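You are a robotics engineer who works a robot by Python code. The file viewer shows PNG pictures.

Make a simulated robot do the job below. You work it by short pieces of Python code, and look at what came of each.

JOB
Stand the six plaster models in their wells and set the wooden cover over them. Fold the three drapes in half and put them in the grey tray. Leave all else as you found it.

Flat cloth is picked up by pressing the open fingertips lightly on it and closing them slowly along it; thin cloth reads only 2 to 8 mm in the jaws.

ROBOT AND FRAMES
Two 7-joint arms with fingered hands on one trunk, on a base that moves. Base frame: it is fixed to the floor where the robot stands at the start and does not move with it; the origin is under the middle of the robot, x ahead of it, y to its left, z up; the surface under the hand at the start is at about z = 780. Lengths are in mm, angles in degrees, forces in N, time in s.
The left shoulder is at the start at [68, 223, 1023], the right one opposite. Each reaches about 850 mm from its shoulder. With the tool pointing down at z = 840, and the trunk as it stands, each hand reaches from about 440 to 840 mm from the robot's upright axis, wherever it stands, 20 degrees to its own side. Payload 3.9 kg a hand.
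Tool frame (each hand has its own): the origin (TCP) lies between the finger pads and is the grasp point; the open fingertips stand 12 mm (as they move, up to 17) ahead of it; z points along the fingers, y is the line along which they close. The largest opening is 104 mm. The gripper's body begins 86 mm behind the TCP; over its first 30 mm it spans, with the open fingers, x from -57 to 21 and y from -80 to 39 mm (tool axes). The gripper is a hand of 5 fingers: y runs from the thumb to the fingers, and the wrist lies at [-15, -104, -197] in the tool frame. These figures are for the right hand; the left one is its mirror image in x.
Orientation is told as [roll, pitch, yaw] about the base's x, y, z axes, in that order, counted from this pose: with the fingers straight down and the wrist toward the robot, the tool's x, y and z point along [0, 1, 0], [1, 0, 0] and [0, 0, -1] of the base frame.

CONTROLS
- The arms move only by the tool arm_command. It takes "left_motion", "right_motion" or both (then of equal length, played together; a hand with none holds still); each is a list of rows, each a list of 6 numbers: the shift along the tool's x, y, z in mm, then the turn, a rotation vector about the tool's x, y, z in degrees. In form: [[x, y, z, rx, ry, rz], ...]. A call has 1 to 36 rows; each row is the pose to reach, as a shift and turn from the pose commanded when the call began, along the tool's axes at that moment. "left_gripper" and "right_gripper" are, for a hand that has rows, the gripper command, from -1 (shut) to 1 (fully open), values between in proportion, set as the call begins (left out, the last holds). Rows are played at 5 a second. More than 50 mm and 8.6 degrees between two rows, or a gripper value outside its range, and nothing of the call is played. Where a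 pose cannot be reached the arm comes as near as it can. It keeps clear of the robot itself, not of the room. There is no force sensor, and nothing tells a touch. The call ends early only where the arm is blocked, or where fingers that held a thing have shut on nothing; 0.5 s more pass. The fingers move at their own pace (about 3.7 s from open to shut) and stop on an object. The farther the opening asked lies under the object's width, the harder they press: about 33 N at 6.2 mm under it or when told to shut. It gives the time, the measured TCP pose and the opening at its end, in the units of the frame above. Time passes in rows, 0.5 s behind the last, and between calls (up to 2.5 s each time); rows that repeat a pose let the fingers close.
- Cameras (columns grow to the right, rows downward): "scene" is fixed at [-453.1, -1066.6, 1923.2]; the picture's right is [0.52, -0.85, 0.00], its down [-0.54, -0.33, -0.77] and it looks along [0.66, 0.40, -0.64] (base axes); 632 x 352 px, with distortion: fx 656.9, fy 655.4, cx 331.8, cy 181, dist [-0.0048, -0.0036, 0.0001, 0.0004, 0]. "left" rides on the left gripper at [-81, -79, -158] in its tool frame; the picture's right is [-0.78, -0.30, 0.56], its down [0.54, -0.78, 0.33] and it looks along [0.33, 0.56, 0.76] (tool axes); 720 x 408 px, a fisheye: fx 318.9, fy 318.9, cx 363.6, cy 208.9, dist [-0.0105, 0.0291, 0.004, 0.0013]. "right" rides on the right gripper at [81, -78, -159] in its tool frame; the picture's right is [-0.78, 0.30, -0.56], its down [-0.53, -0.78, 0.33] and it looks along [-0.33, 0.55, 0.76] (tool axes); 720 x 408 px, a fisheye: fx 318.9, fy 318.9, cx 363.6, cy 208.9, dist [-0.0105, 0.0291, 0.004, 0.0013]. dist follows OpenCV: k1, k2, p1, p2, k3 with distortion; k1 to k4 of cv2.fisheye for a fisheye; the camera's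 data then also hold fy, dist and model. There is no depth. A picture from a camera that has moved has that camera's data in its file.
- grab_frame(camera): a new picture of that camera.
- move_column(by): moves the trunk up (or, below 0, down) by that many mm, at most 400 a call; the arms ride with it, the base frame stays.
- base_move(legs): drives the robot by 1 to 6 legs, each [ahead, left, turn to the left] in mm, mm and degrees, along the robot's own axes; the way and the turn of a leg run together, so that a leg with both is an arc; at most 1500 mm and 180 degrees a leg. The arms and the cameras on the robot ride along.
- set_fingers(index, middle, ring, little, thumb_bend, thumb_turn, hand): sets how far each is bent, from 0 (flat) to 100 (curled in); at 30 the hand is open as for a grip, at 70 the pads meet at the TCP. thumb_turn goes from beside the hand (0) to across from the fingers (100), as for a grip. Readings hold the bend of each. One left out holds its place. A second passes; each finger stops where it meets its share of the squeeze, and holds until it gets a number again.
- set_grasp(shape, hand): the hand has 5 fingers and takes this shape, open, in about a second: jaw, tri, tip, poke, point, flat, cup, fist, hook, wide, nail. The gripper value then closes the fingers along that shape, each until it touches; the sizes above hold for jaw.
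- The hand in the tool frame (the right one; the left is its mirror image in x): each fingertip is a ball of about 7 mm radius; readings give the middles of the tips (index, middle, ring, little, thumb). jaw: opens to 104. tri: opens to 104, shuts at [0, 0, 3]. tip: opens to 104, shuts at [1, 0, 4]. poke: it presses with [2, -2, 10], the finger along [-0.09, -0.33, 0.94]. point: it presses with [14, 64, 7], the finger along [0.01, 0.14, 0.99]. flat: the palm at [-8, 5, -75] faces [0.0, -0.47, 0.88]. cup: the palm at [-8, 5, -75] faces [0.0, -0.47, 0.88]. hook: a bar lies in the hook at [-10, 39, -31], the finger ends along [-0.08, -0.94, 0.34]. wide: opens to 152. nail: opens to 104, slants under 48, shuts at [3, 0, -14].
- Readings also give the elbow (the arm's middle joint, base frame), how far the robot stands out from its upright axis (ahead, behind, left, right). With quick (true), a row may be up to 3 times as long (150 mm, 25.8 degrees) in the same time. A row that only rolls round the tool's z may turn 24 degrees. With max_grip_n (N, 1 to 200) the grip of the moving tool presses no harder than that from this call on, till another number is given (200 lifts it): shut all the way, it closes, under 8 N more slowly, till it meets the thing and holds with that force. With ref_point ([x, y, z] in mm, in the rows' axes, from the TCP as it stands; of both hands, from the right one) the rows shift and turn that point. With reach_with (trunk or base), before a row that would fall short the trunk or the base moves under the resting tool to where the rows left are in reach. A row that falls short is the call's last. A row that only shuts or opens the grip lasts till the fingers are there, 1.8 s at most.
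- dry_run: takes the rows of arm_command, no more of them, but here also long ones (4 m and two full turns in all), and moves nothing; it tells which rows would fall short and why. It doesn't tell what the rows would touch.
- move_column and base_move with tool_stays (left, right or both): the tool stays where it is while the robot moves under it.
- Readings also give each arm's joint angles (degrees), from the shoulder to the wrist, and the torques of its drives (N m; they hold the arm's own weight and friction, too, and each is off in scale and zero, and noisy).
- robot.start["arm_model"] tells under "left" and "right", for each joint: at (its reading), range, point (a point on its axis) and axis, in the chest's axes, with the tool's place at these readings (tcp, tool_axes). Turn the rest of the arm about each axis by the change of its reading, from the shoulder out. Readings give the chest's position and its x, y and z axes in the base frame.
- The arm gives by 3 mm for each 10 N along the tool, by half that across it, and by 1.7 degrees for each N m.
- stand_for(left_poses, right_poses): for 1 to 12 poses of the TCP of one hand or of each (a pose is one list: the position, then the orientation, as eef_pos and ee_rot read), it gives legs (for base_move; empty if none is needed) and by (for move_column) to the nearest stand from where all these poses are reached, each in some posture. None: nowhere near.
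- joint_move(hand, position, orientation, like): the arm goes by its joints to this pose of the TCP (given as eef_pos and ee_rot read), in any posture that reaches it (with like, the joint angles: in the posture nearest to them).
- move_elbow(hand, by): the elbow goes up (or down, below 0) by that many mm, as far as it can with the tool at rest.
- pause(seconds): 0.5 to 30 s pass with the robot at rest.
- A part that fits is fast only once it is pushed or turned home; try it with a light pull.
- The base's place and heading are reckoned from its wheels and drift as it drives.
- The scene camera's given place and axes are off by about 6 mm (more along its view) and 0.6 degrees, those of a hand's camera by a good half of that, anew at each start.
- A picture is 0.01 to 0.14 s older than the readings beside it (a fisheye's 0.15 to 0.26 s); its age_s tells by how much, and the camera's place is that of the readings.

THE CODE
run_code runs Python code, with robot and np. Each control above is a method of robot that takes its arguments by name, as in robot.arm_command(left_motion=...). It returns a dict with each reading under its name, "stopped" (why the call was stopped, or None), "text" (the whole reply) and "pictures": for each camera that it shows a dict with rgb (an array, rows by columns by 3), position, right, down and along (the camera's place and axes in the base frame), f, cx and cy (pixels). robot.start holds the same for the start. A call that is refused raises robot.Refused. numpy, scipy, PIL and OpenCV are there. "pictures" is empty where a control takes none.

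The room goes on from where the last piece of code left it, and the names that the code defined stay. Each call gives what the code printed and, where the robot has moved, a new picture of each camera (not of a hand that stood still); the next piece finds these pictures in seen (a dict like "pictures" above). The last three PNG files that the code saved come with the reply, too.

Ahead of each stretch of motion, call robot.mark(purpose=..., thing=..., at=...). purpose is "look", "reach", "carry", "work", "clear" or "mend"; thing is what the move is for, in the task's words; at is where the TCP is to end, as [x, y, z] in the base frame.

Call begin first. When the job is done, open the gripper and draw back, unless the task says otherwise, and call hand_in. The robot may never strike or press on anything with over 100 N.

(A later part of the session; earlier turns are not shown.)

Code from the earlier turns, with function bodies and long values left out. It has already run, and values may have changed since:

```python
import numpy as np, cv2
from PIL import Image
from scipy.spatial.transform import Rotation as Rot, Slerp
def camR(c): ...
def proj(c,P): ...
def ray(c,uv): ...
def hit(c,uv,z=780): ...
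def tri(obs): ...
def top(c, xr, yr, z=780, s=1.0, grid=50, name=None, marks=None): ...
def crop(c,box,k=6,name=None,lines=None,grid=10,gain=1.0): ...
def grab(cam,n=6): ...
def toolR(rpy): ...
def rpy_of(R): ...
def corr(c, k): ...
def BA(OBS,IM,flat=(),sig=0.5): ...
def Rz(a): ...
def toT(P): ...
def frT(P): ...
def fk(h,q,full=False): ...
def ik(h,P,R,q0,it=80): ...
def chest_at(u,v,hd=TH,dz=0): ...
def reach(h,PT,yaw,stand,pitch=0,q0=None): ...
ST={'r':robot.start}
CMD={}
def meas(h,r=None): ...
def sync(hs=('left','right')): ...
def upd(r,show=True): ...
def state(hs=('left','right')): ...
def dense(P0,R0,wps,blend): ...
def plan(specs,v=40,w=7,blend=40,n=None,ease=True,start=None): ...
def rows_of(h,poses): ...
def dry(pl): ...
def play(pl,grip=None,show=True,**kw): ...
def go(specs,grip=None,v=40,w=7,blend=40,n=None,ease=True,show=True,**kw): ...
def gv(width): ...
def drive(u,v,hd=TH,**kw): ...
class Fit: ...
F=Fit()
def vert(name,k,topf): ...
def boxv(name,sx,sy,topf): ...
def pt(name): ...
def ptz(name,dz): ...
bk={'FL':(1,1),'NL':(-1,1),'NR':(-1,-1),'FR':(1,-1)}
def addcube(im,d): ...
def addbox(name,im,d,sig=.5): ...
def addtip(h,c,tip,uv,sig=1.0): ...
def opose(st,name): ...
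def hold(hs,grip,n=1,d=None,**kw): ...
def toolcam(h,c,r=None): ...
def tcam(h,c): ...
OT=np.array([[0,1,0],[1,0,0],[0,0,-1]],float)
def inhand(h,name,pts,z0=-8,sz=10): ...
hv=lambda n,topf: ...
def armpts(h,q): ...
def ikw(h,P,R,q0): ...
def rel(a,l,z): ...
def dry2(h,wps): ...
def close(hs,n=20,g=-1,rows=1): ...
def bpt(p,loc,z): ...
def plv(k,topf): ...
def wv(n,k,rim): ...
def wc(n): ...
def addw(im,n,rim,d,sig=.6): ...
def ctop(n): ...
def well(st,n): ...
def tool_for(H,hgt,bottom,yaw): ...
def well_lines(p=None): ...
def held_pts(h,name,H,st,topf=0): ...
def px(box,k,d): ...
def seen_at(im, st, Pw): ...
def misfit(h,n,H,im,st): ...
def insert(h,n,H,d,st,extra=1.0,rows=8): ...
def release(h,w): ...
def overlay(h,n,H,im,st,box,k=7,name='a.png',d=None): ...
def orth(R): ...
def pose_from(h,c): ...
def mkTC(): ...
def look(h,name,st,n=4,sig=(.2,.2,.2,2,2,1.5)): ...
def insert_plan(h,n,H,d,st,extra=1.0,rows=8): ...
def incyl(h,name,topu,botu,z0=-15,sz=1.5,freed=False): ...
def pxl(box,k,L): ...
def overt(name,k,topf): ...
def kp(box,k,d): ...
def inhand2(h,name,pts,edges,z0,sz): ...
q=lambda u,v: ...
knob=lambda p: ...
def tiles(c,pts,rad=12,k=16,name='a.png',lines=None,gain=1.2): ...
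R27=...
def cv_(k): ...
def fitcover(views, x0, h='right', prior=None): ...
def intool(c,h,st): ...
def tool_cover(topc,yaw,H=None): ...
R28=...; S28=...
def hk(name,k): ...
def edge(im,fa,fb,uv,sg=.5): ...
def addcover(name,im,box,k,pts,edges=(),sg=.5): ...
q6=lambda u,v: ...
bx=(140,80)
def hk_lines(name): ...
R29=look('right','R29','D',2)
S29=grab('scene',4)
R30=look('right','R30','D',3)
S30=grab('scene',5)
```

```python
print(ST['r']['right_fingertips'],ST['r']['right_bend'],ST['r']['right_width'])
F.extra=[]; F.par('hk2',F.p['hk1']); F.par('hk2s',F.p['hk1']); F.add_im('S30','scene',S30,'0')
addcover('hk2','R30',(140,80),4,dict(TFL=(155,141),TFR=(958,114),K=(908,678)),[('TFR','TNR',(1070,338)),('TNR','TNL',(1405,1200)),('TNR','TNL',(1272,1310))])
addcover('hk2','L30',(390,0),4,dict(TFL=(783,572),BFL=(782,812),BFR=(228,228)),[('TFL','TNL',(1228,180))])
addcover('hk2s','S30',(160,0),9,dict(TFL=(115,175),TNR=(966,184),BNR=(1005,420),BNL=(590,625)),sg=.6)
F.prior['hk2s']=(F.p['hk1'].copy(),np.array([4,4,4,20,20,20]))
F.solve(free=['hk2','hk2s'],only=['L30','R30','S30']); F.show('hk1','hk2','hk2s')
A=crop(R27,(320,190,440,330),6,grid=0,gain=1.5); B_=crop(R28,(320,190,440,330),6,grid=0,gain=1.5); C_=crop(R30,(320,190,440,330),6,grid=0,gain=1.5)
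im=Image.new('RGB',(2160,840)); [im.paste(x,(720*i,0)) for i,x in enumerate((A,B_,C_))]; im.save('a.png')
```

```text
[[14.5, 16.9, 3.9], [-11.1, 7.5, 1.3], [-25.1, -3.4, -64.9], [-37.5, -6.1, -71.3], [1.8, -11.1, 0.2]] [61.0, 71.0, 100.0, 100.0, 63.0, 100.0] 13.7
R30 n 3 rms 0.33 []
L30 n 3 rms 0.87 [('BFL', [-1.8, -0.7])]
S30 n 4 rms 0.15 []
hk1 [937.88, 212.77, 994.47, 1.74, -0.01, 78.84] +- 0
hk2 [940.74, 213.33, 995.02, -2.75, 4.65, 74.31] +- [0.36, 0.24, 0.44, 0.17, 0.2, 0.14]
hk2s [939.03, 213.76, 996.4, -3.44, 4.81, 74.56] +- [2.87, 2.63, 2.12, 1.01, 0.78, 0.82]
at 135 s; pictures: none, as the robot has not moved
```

```python
def cover_move(name,st,zbottom):
    # new tool pose that puts the cover level and centred, its rim at zbottom
    x=F.p[name]; Rw=Rot.from_euler('xyz',x[3:],degrees=True).as_matrix(); Rs=Rz(F.p['st'+st][2])
    P,R=meas('right'); H=(R.T@Rs.T@Rw,R.T@(F.o_of(st,x[:3])-P)); print('in hand',H[1],Rot.from_matrix(OT.T@H[0]).as_euler('xyz',degrees=True))
    tgt=F.o_of(st,[*F.p['board'][:2],zbottom+F.p['cover'][5]])
    return tool_cover(tgt,F.p['board'][2]-F.p['st'+st][2]+90,H)
sync(); Pk,Rk=cover_move('hk2','D',876); print(Pk-CMD['right'][0],rpy_of(Rk))
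pl=plan({'right':[(Pk+[0,0,16],Rk),(Pk,Rk)]},v=5,w=1.2,blend=8); t=dry(pl); print(len(pl['right']),t)
if t.startswith('every'):
    r=play(pl); print(r['right_fingertips'])
    R31=look('right','R31','D',3); L31=look('left','L31','D',3); S31=grab('scene',5); F.add_im('S31','scene',S31,'0')
    F.p['imR31']=F.p['imR28'].copy(); F.p['imL31']=F.p['imL28'].copy()
    F.par('hk3',[*F.p['board'][:2],876+F.p['cover'][5],0,0,F.p['board'][2]+90])
    crop(F.cam('R31'),(140,80,500,408),4,'a.png',grid=0,lines=hk_lines('hk3'))
    crop(F.cam('L31'),(390,0,720,280),4,'b.png',grid=0,lines=hk_lines('hk3'))
    crop(F.cam('S31'),(160,0,290,120),9,'c.png',grid=0,lines=hk_lines('hk3'))
```

```text
in hand [-0.2  6.3 11.4] [-4.2  6.4 42.9]
[ -6.2   0.4 -31.8] [ 7.4 -1.9 31.3]
10 every row is in reach
right fingertips at the last pose, as now bent (base frame): [[935.0, 240.0, 973.0], [941.0, 214.0, 972.0], [940.0, 187.0, 1036.0], [945.0, 176.0, 1040.0], [918.0, 215.0, 974.0]]
right [928.8, 218.5, 974.3] [7.2, -1.8, 31.4] w 13.7 q [109.0, 2.7, -72.1, 48.0, 91.3, -69.7, -1.0]
t 137.4 base [277.6, 336.2, -17.2] chest [308.7, 324.6, 1032.6]
right err [ 0.4 -0.5 -0.3] rows 10
[[12.3, 19.3, 4.1], [-11.1, 7.5, 1.3], [-25.1, -3.4, -64.9], [-37.5, -6.1, -71.3], [0.6, -10.5, 0.9]]
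at 137 s; pictures: scene, right, a.png, b.png, c.png
```

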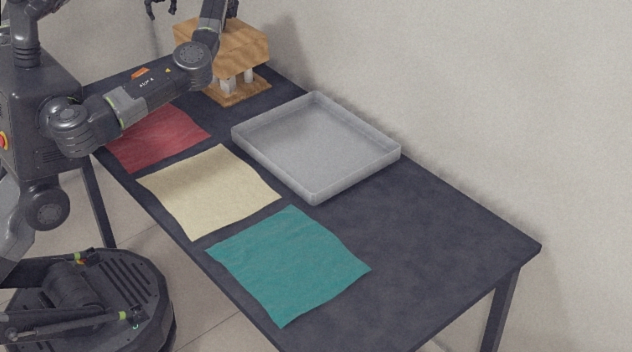

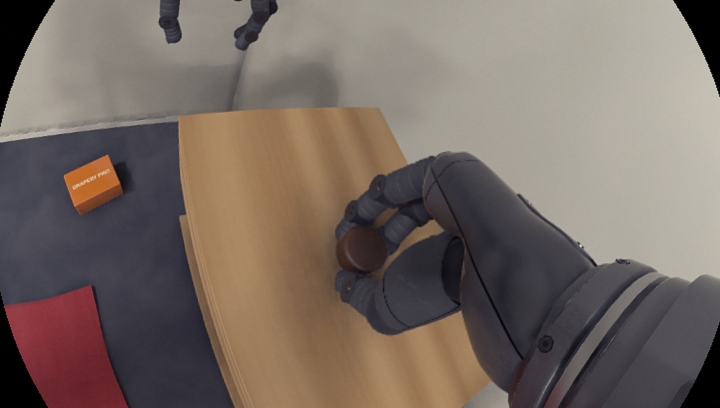

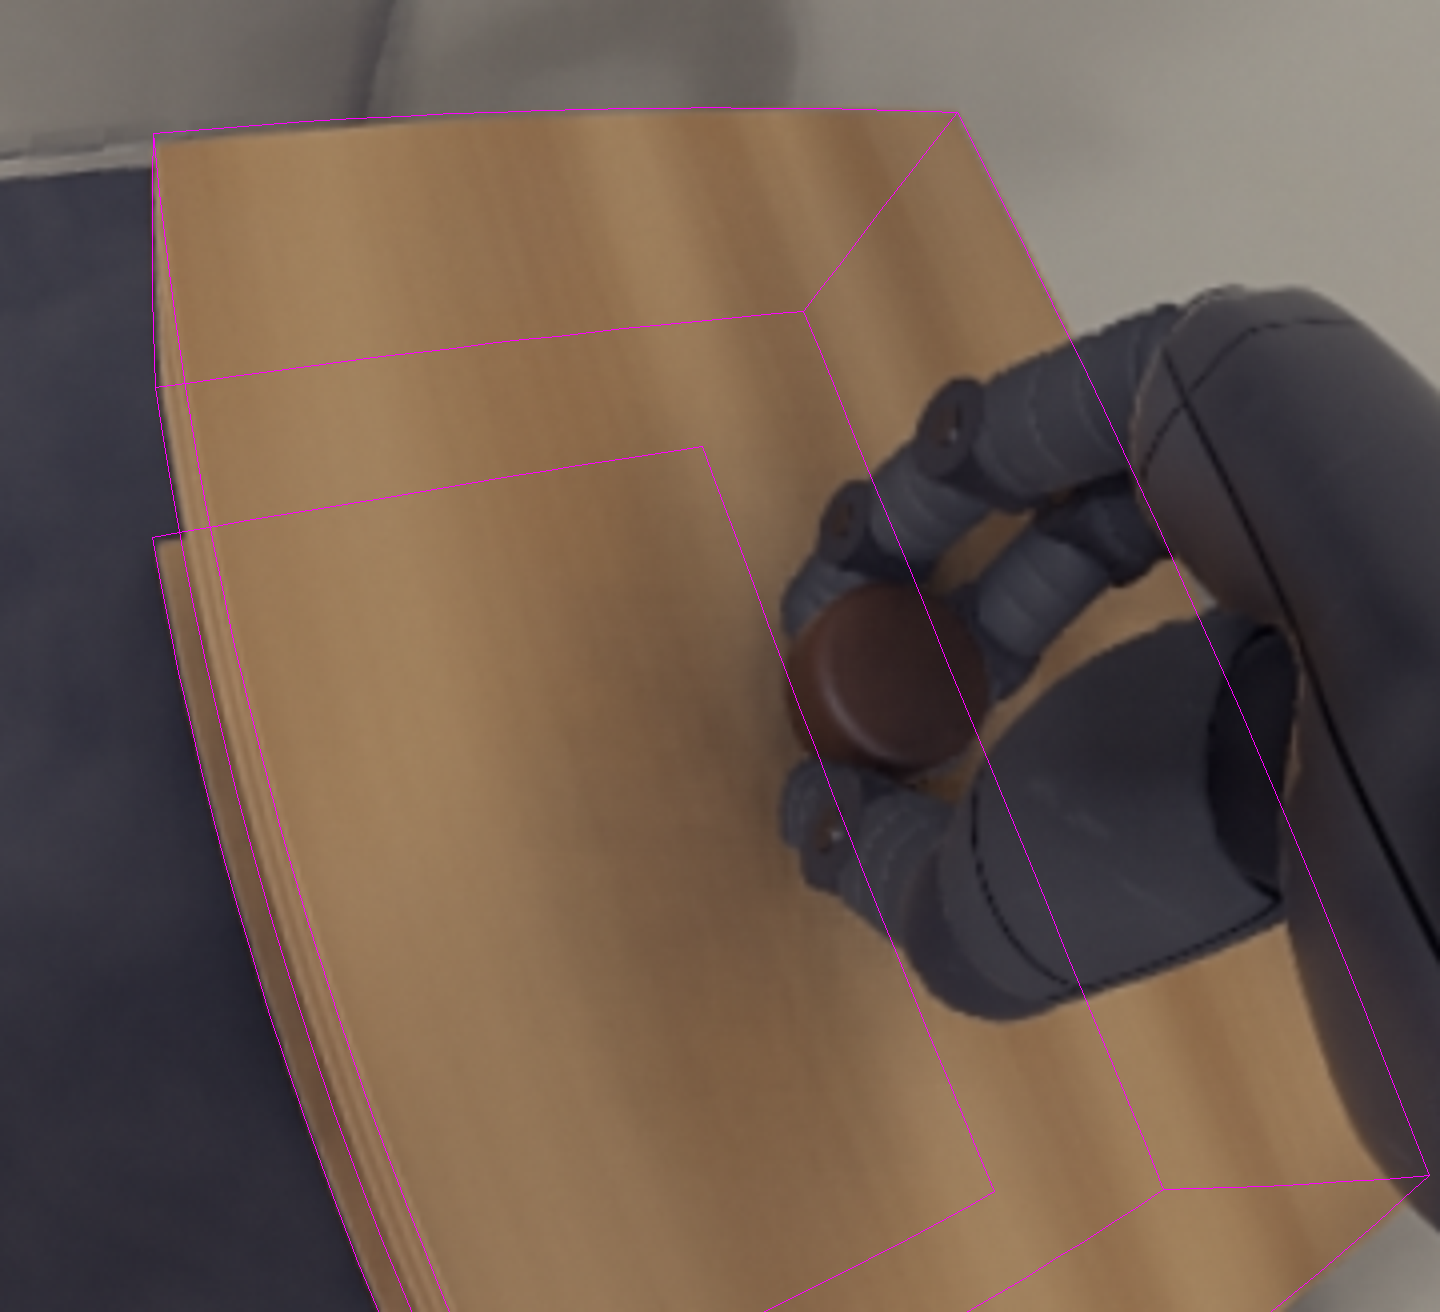

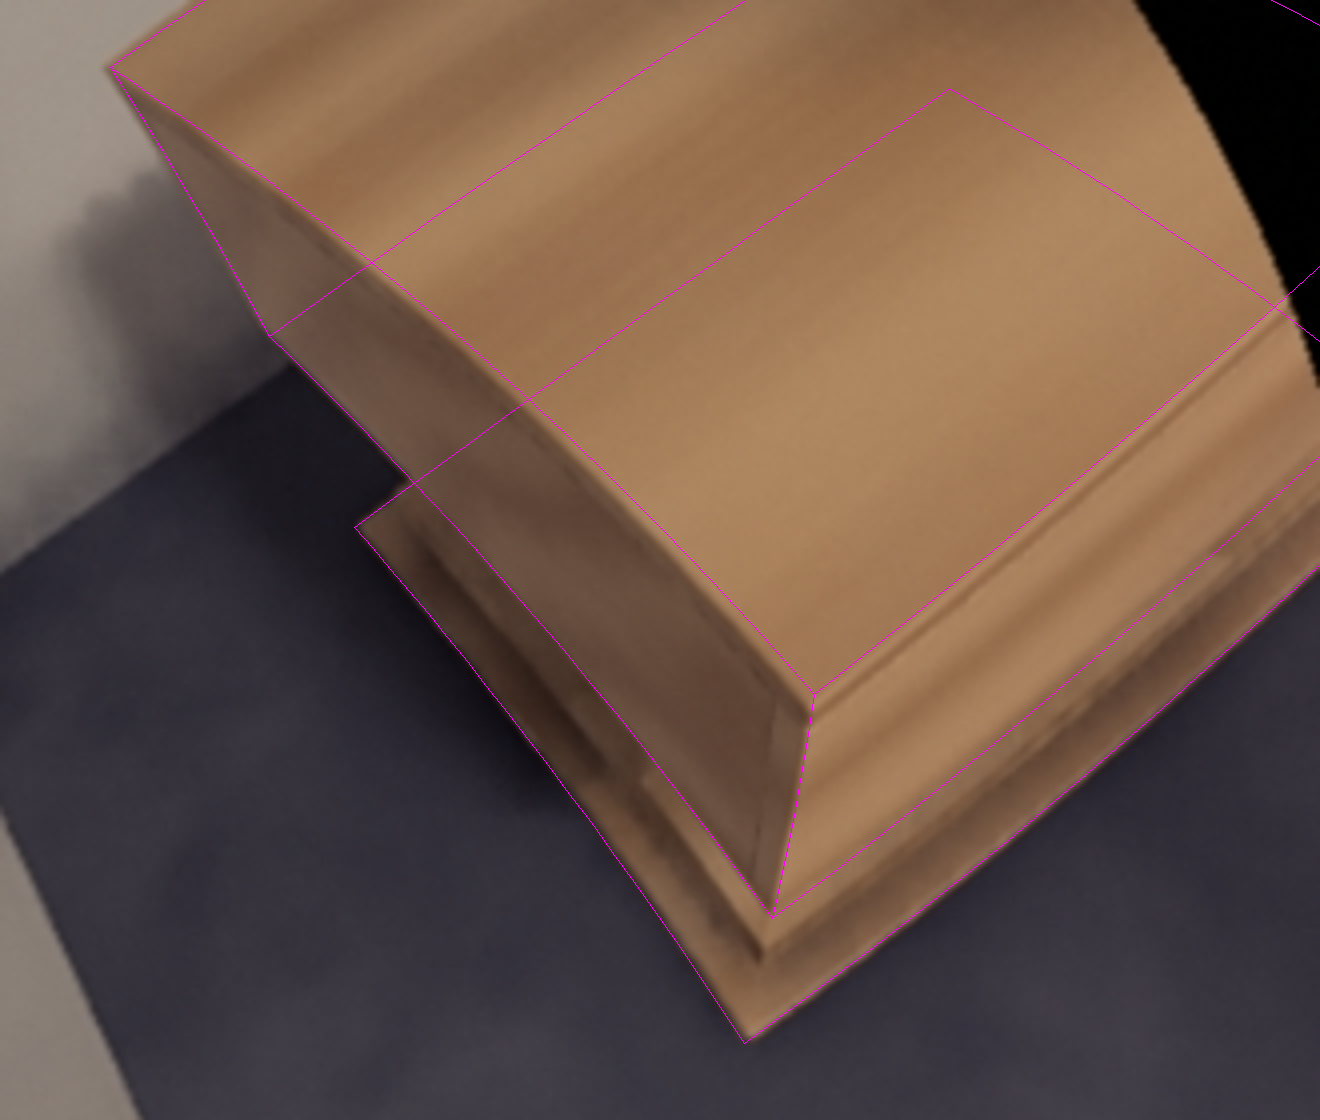

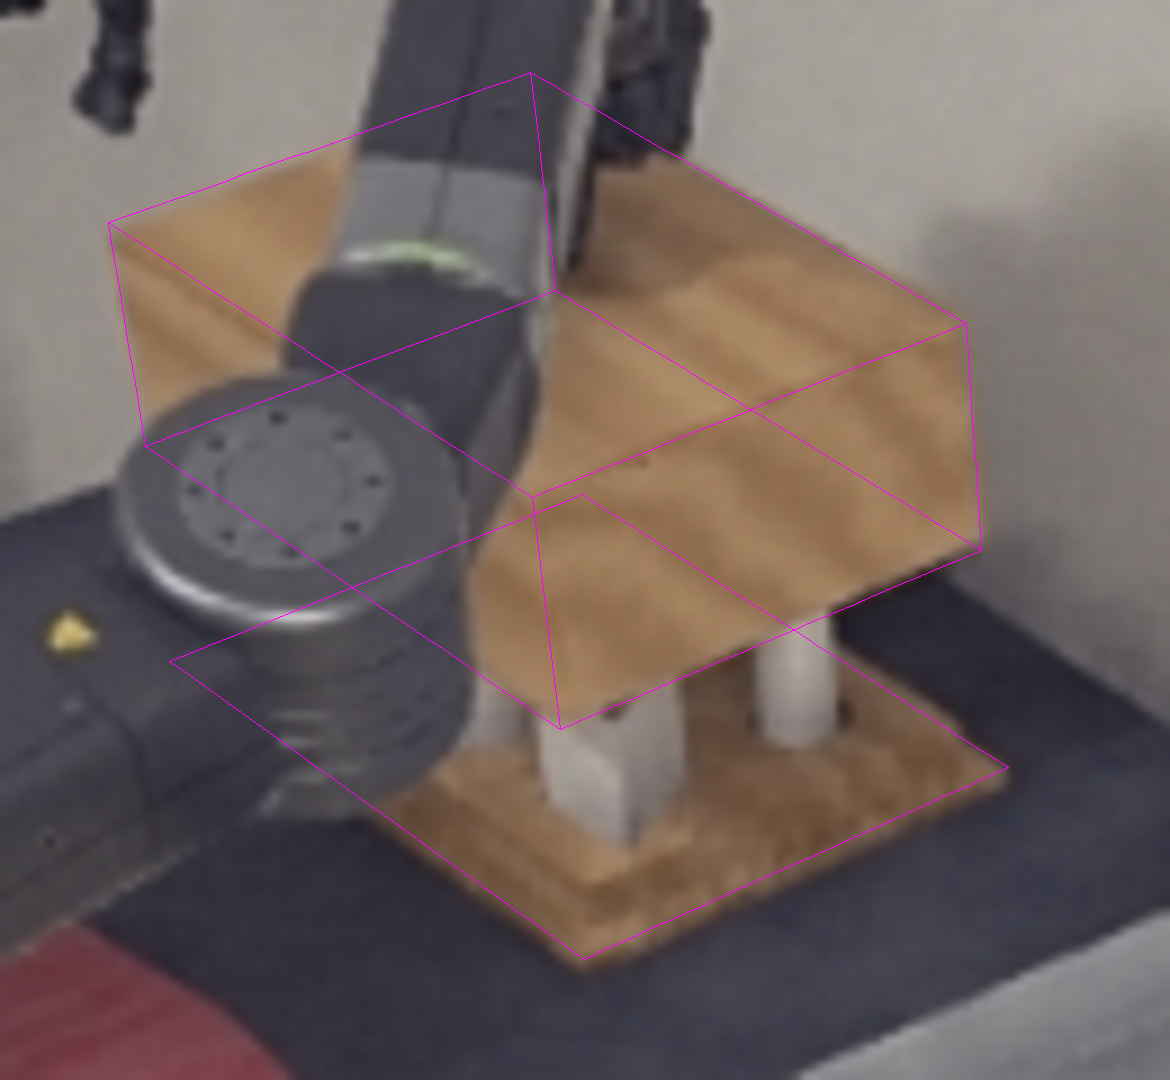

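```python
F.extra=[]
addcover('hk3','R31',(140,80),4,dict(TFL=(154,142),TFR=(959,112),K=(903,676)),[('TFR','TNR',(1068,338)),('TNR','TNL',(1398,1195)),('TNR','TNL',(1272,1310))])
addcover('hk3','L31',(390,0),4,dict(TFL=(812,702),BFL=(773,918),BFR=(268,335),TFR=(104,66)),[('TFL','TNL',(1285,302))])
addcover('hk3','S31',(160,0),9,dict(TFL=(113,230),TNR=(965,320),BNR=(983,546),BNL=(561,728)),sg=.6)
F.add('L31',plv('NL',1),pxl((390,0),4,[(747,1045)])[0],tag='pl'); F.add('L31',plv('FL',1),pxl((390,0),4,[(353,528)])[0],tag='pl'); F.add('R31',plv('NL',1),pxl((140,80),4,[(156,543)])[0],tag='pl')
for n in ('L31','R31'): F.prior['im'+n]=(F.p['im'+n].copy(),np.array([.1,.1,.1,.8,.8,.8]))
F.solve(free=['hk3','imR31','imL31'],only=['L31','R31','S31']); F.show('hk3','board')
sync(); Pk,Rk=cover_move('hk3','D',813); print(Pk-CMD['right'][0],rpy_of(Rk))
pl=plan({'right':[(Pk+[0,0,52],Rk),(Pk,Rk)]},v=8,w=1.0,blend=8); t=dry(pl); print(len(pl['right']),t)
if t.startswith('every'):
    r=play(pl); print(r['right_fingertips'])
    R32=look('right','R32','D',3); L32=look('left','L32','D',3); S32=grab('scene',5); F.add_im('S32','scene',S32,'0')
    F.p['imR32']=F.p['imR31'].copy(); F.p['imL32']=F.p['imL31'].copy()
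    F.par('hk4',[*F.p['board'][:2],813+F.p['cover'][5],0,0,F.p['board'][2]+90])
    crop(F.cam('R32'),(140,80,500,408),4,'a.png',grid=0,lines=hk_lines('hk4'))
    crop(F.cam('L32'),(390,0,720,280),5,'b.png',grid=0,lines=hk_lines('hk4'))
    crop(F.cam('S32'),(160,0,290,120),9,'c.png',grid=0,lines=hk_lines('hk4'))
```

```text
R31 n 4 rms 0.44 []
L31 n 6 rms 0.34 []
S31 n 4 rms 0.28 []
hk3 [934.6, 215.42, 963.59, -0.48, 0.22, 74.37] +- [0.52, 0.41, 0.69, 0.16, 0.2, 0.13]
board [934.3, 214.77, -15.7, 160.77, 240.98, 26.17] +- 0
in hand [ 0.9  6.6 11. ] [-4.5  6.6 42.9]
[ -0.2  -0.7 -63.1] [ 7.7 -1.7 31.4]
10 every row is in reach
right fingertips at the last pose, as now bent (base frame): [[938.0, 239.0, 909.0], [940.0, 213.0, 909.0], [940.0, 186.0, 973.0], [945.0, 175.0, 976.0], [918.0, 214.0, 910.0]]
right [927.6, 217.5, 911.3] [7.7, -1.7, 31.4] w 13.7 q [103.1, 5.4, -74.9, 53.7, 89.4, -64.2, 0.6]
t 139.8 base [277.6, 336.2, -17.2] chest [308.6, 324.6, 1032.3]
right err [-1.1 -0.4  0.2] rows 10
[[12.6, 17.6, 4.0], [-11.3, 8.3, 0.9], [-25.1, -3.4, -64.9], [-37.5, -6.1, -71.3], [0.7, -9.3, 1.1]]
at 140 s; pictures: scene, right, a.png, b.png, c.png
```

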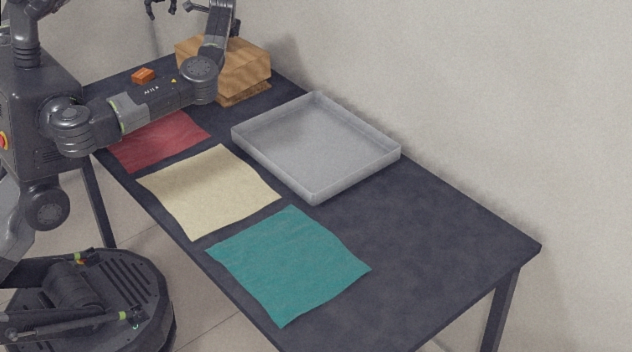

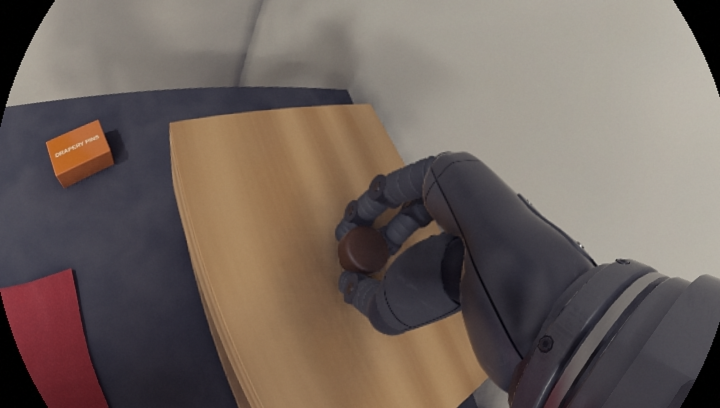

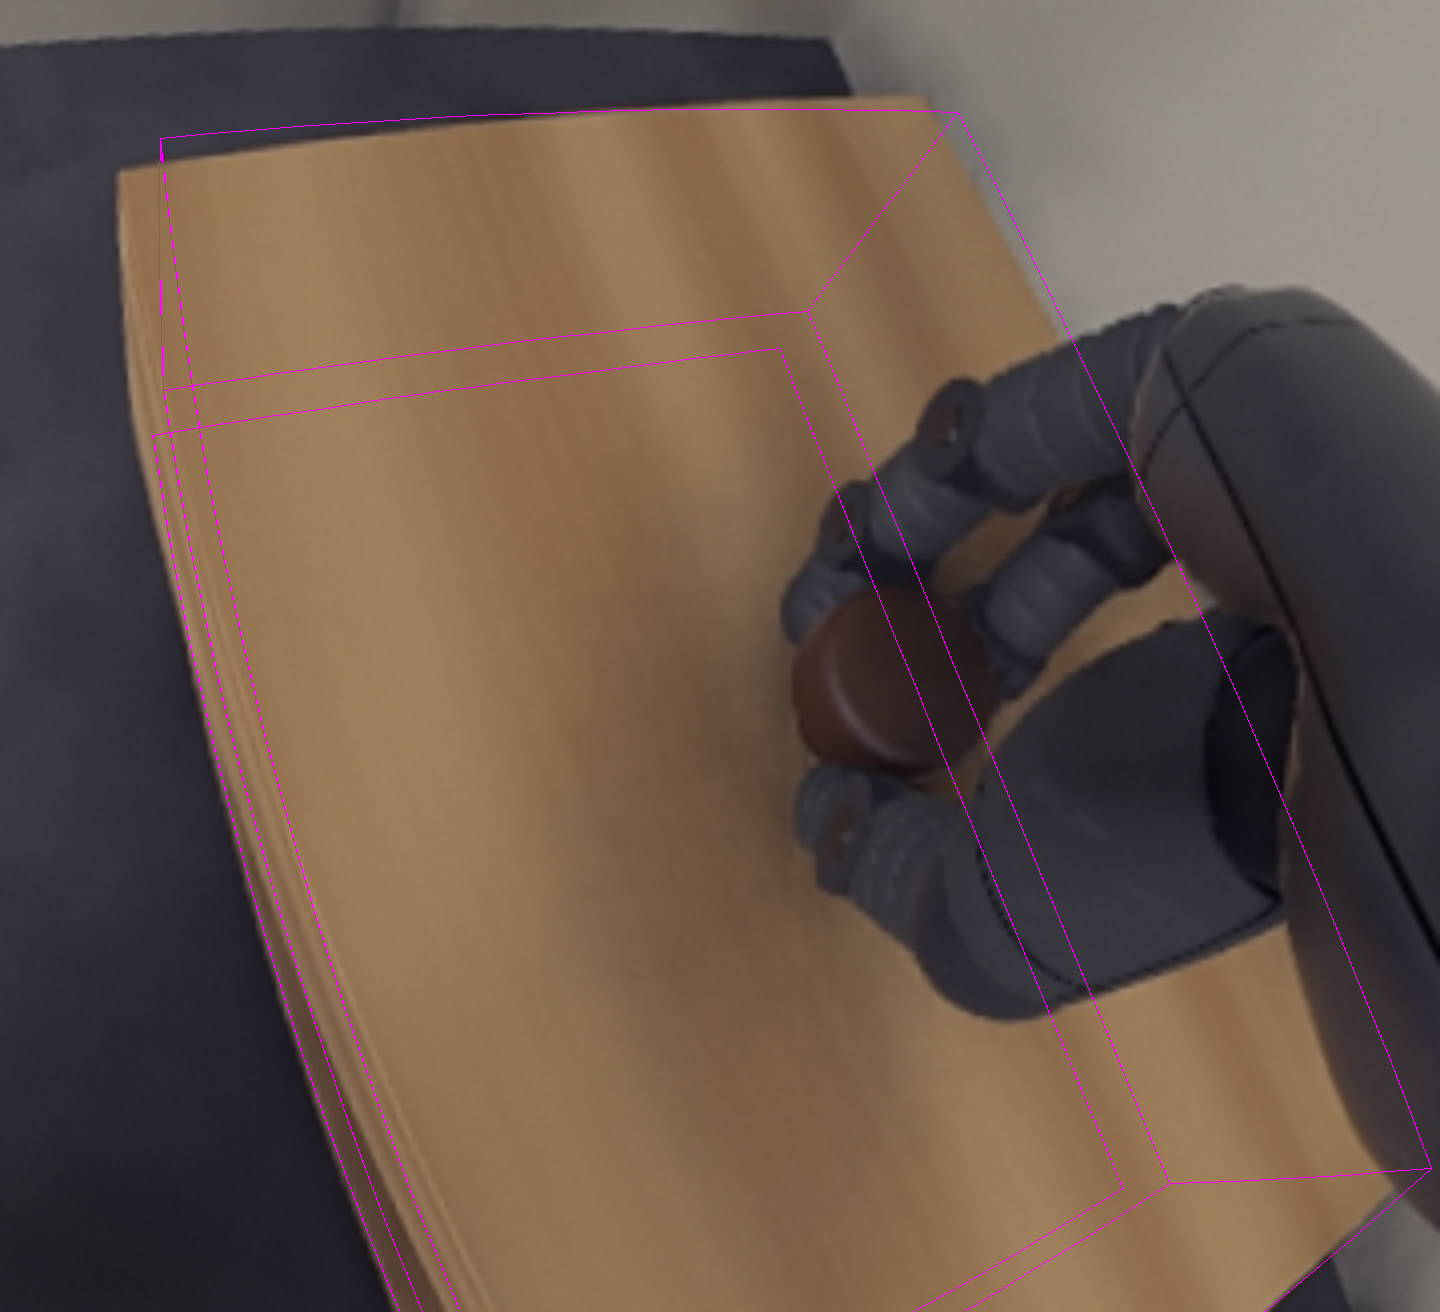

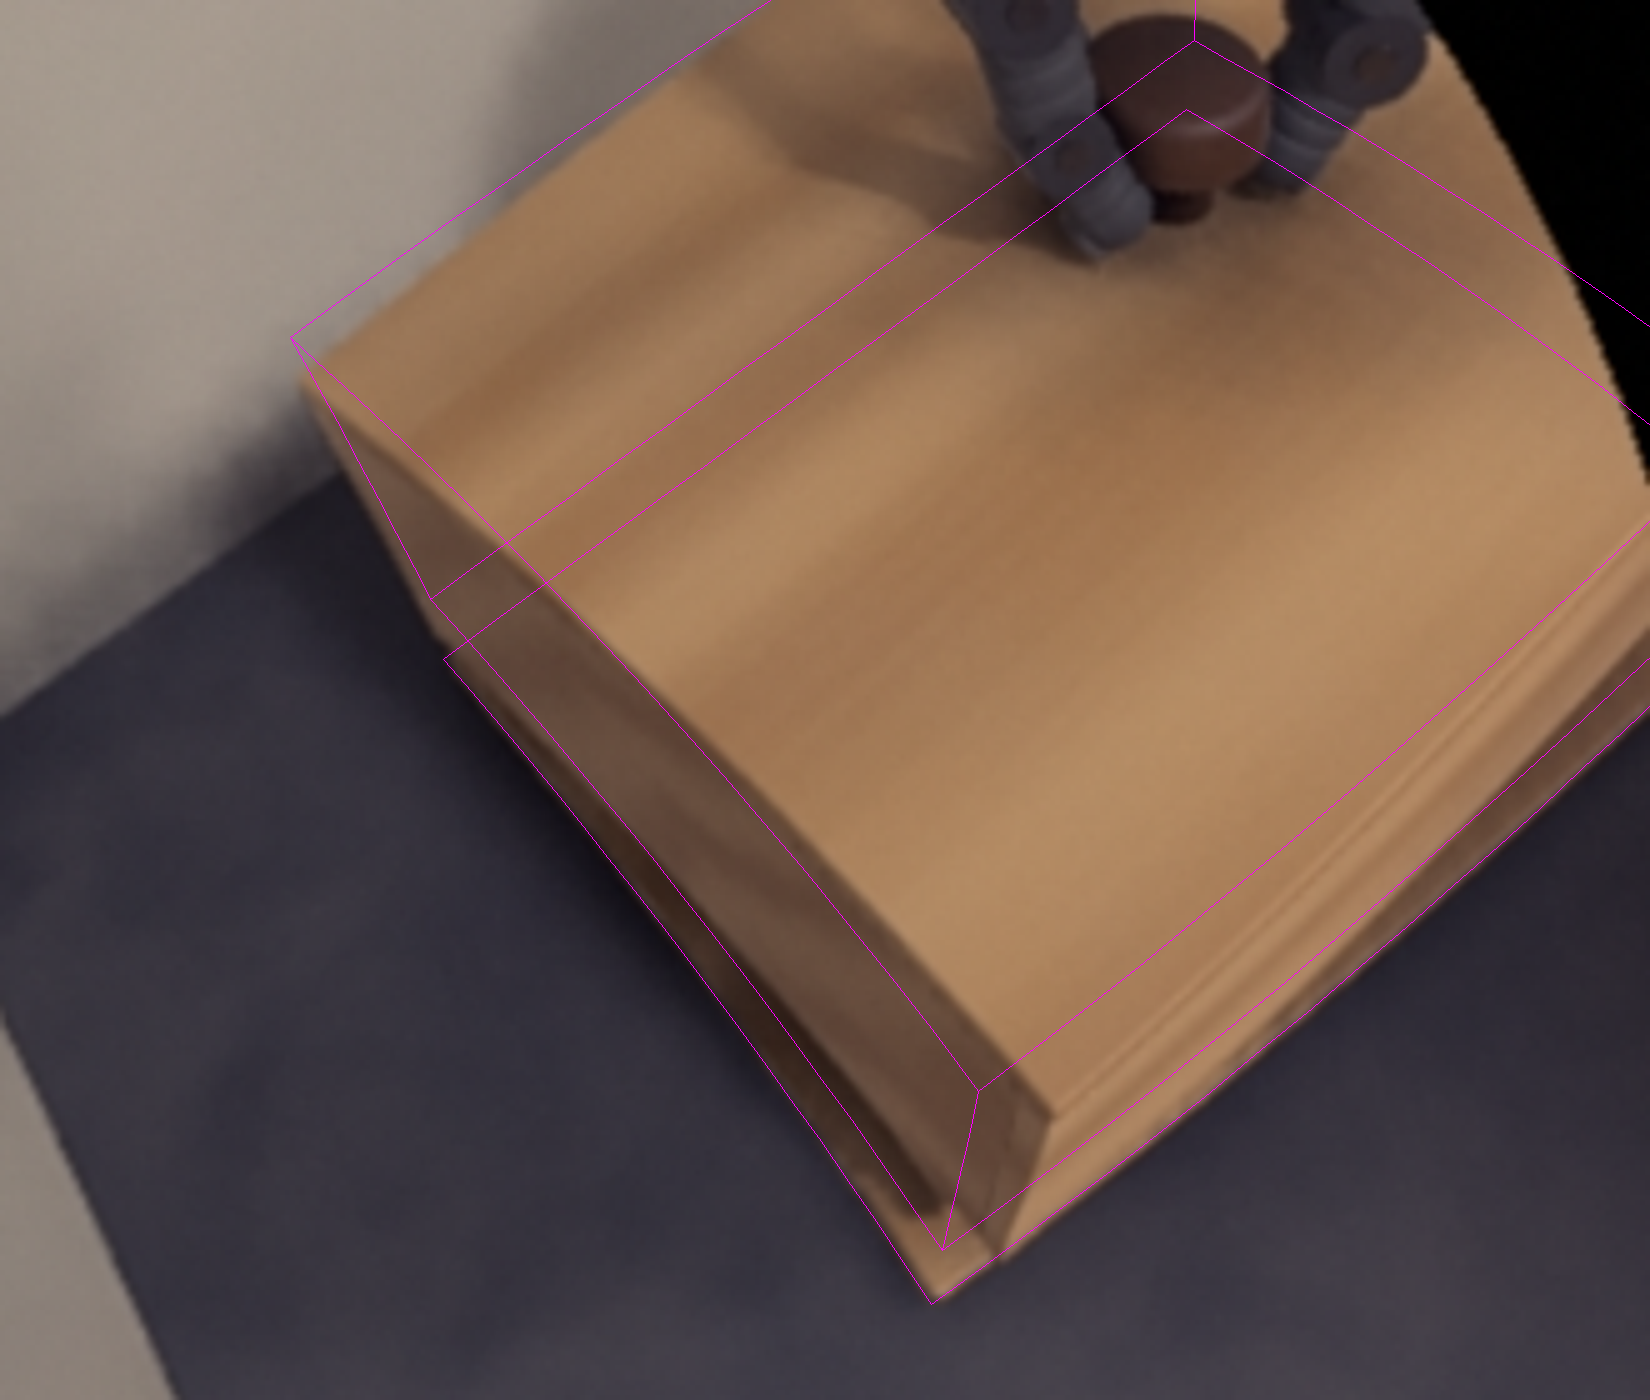

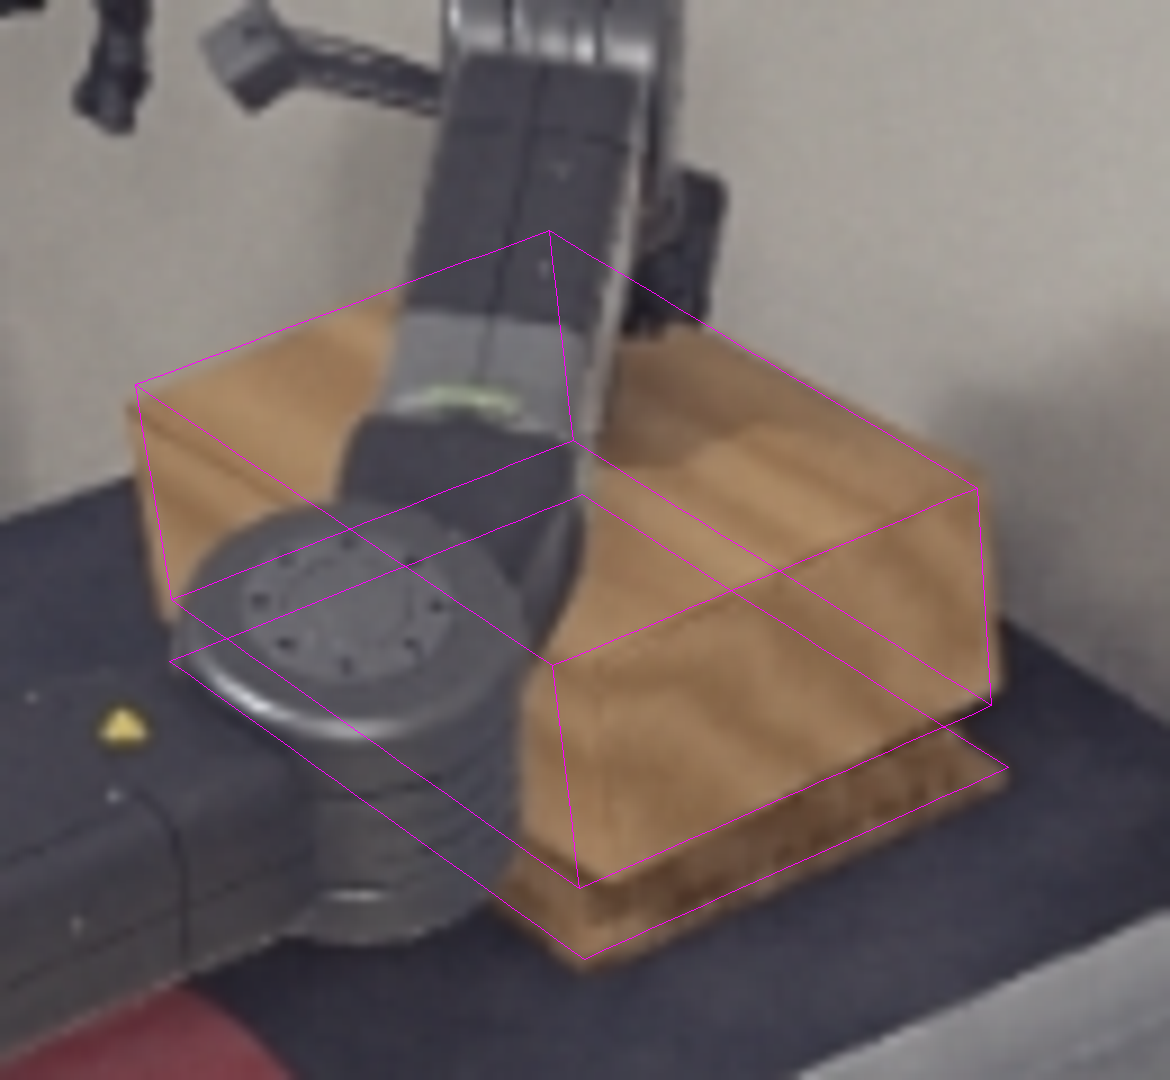

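```python
R33=look('right','R33','D'); L33=look('left','L33','D'); S33=grab('scene',4)
print(F.ims.keys() if hasattr(F,'ims') else dir(F))
crop(R33,(140,80,500,408),4,'a.png',grid=0,gain=1.2)
crop(L33,(390,0,720,280),5,'b.png',grid=0,gain=1.2)
crop(S33,(160,0,300,110),9,'c.png',grid=0,gain=1.2)
```

```text
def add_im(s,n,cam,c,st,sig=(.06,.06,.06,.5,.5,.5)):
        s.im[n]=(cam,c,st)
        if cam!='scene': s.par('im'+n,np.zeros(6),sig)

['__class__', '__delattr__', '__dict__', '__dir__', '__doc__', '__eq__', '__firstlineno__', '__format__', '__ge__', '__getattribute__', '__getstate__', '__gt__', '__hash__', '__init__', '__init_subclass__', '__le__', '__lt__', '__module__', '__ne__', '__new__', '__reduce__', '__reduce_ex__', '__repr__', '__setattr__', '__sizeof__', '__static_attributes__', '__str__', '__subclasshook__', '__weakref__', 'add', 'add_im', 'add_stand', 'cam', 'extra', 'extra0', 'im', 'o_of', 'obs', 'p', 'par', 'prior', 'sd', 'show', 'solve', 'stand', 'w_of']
at 140 s; pictures: a.png, b.png, c.png
```

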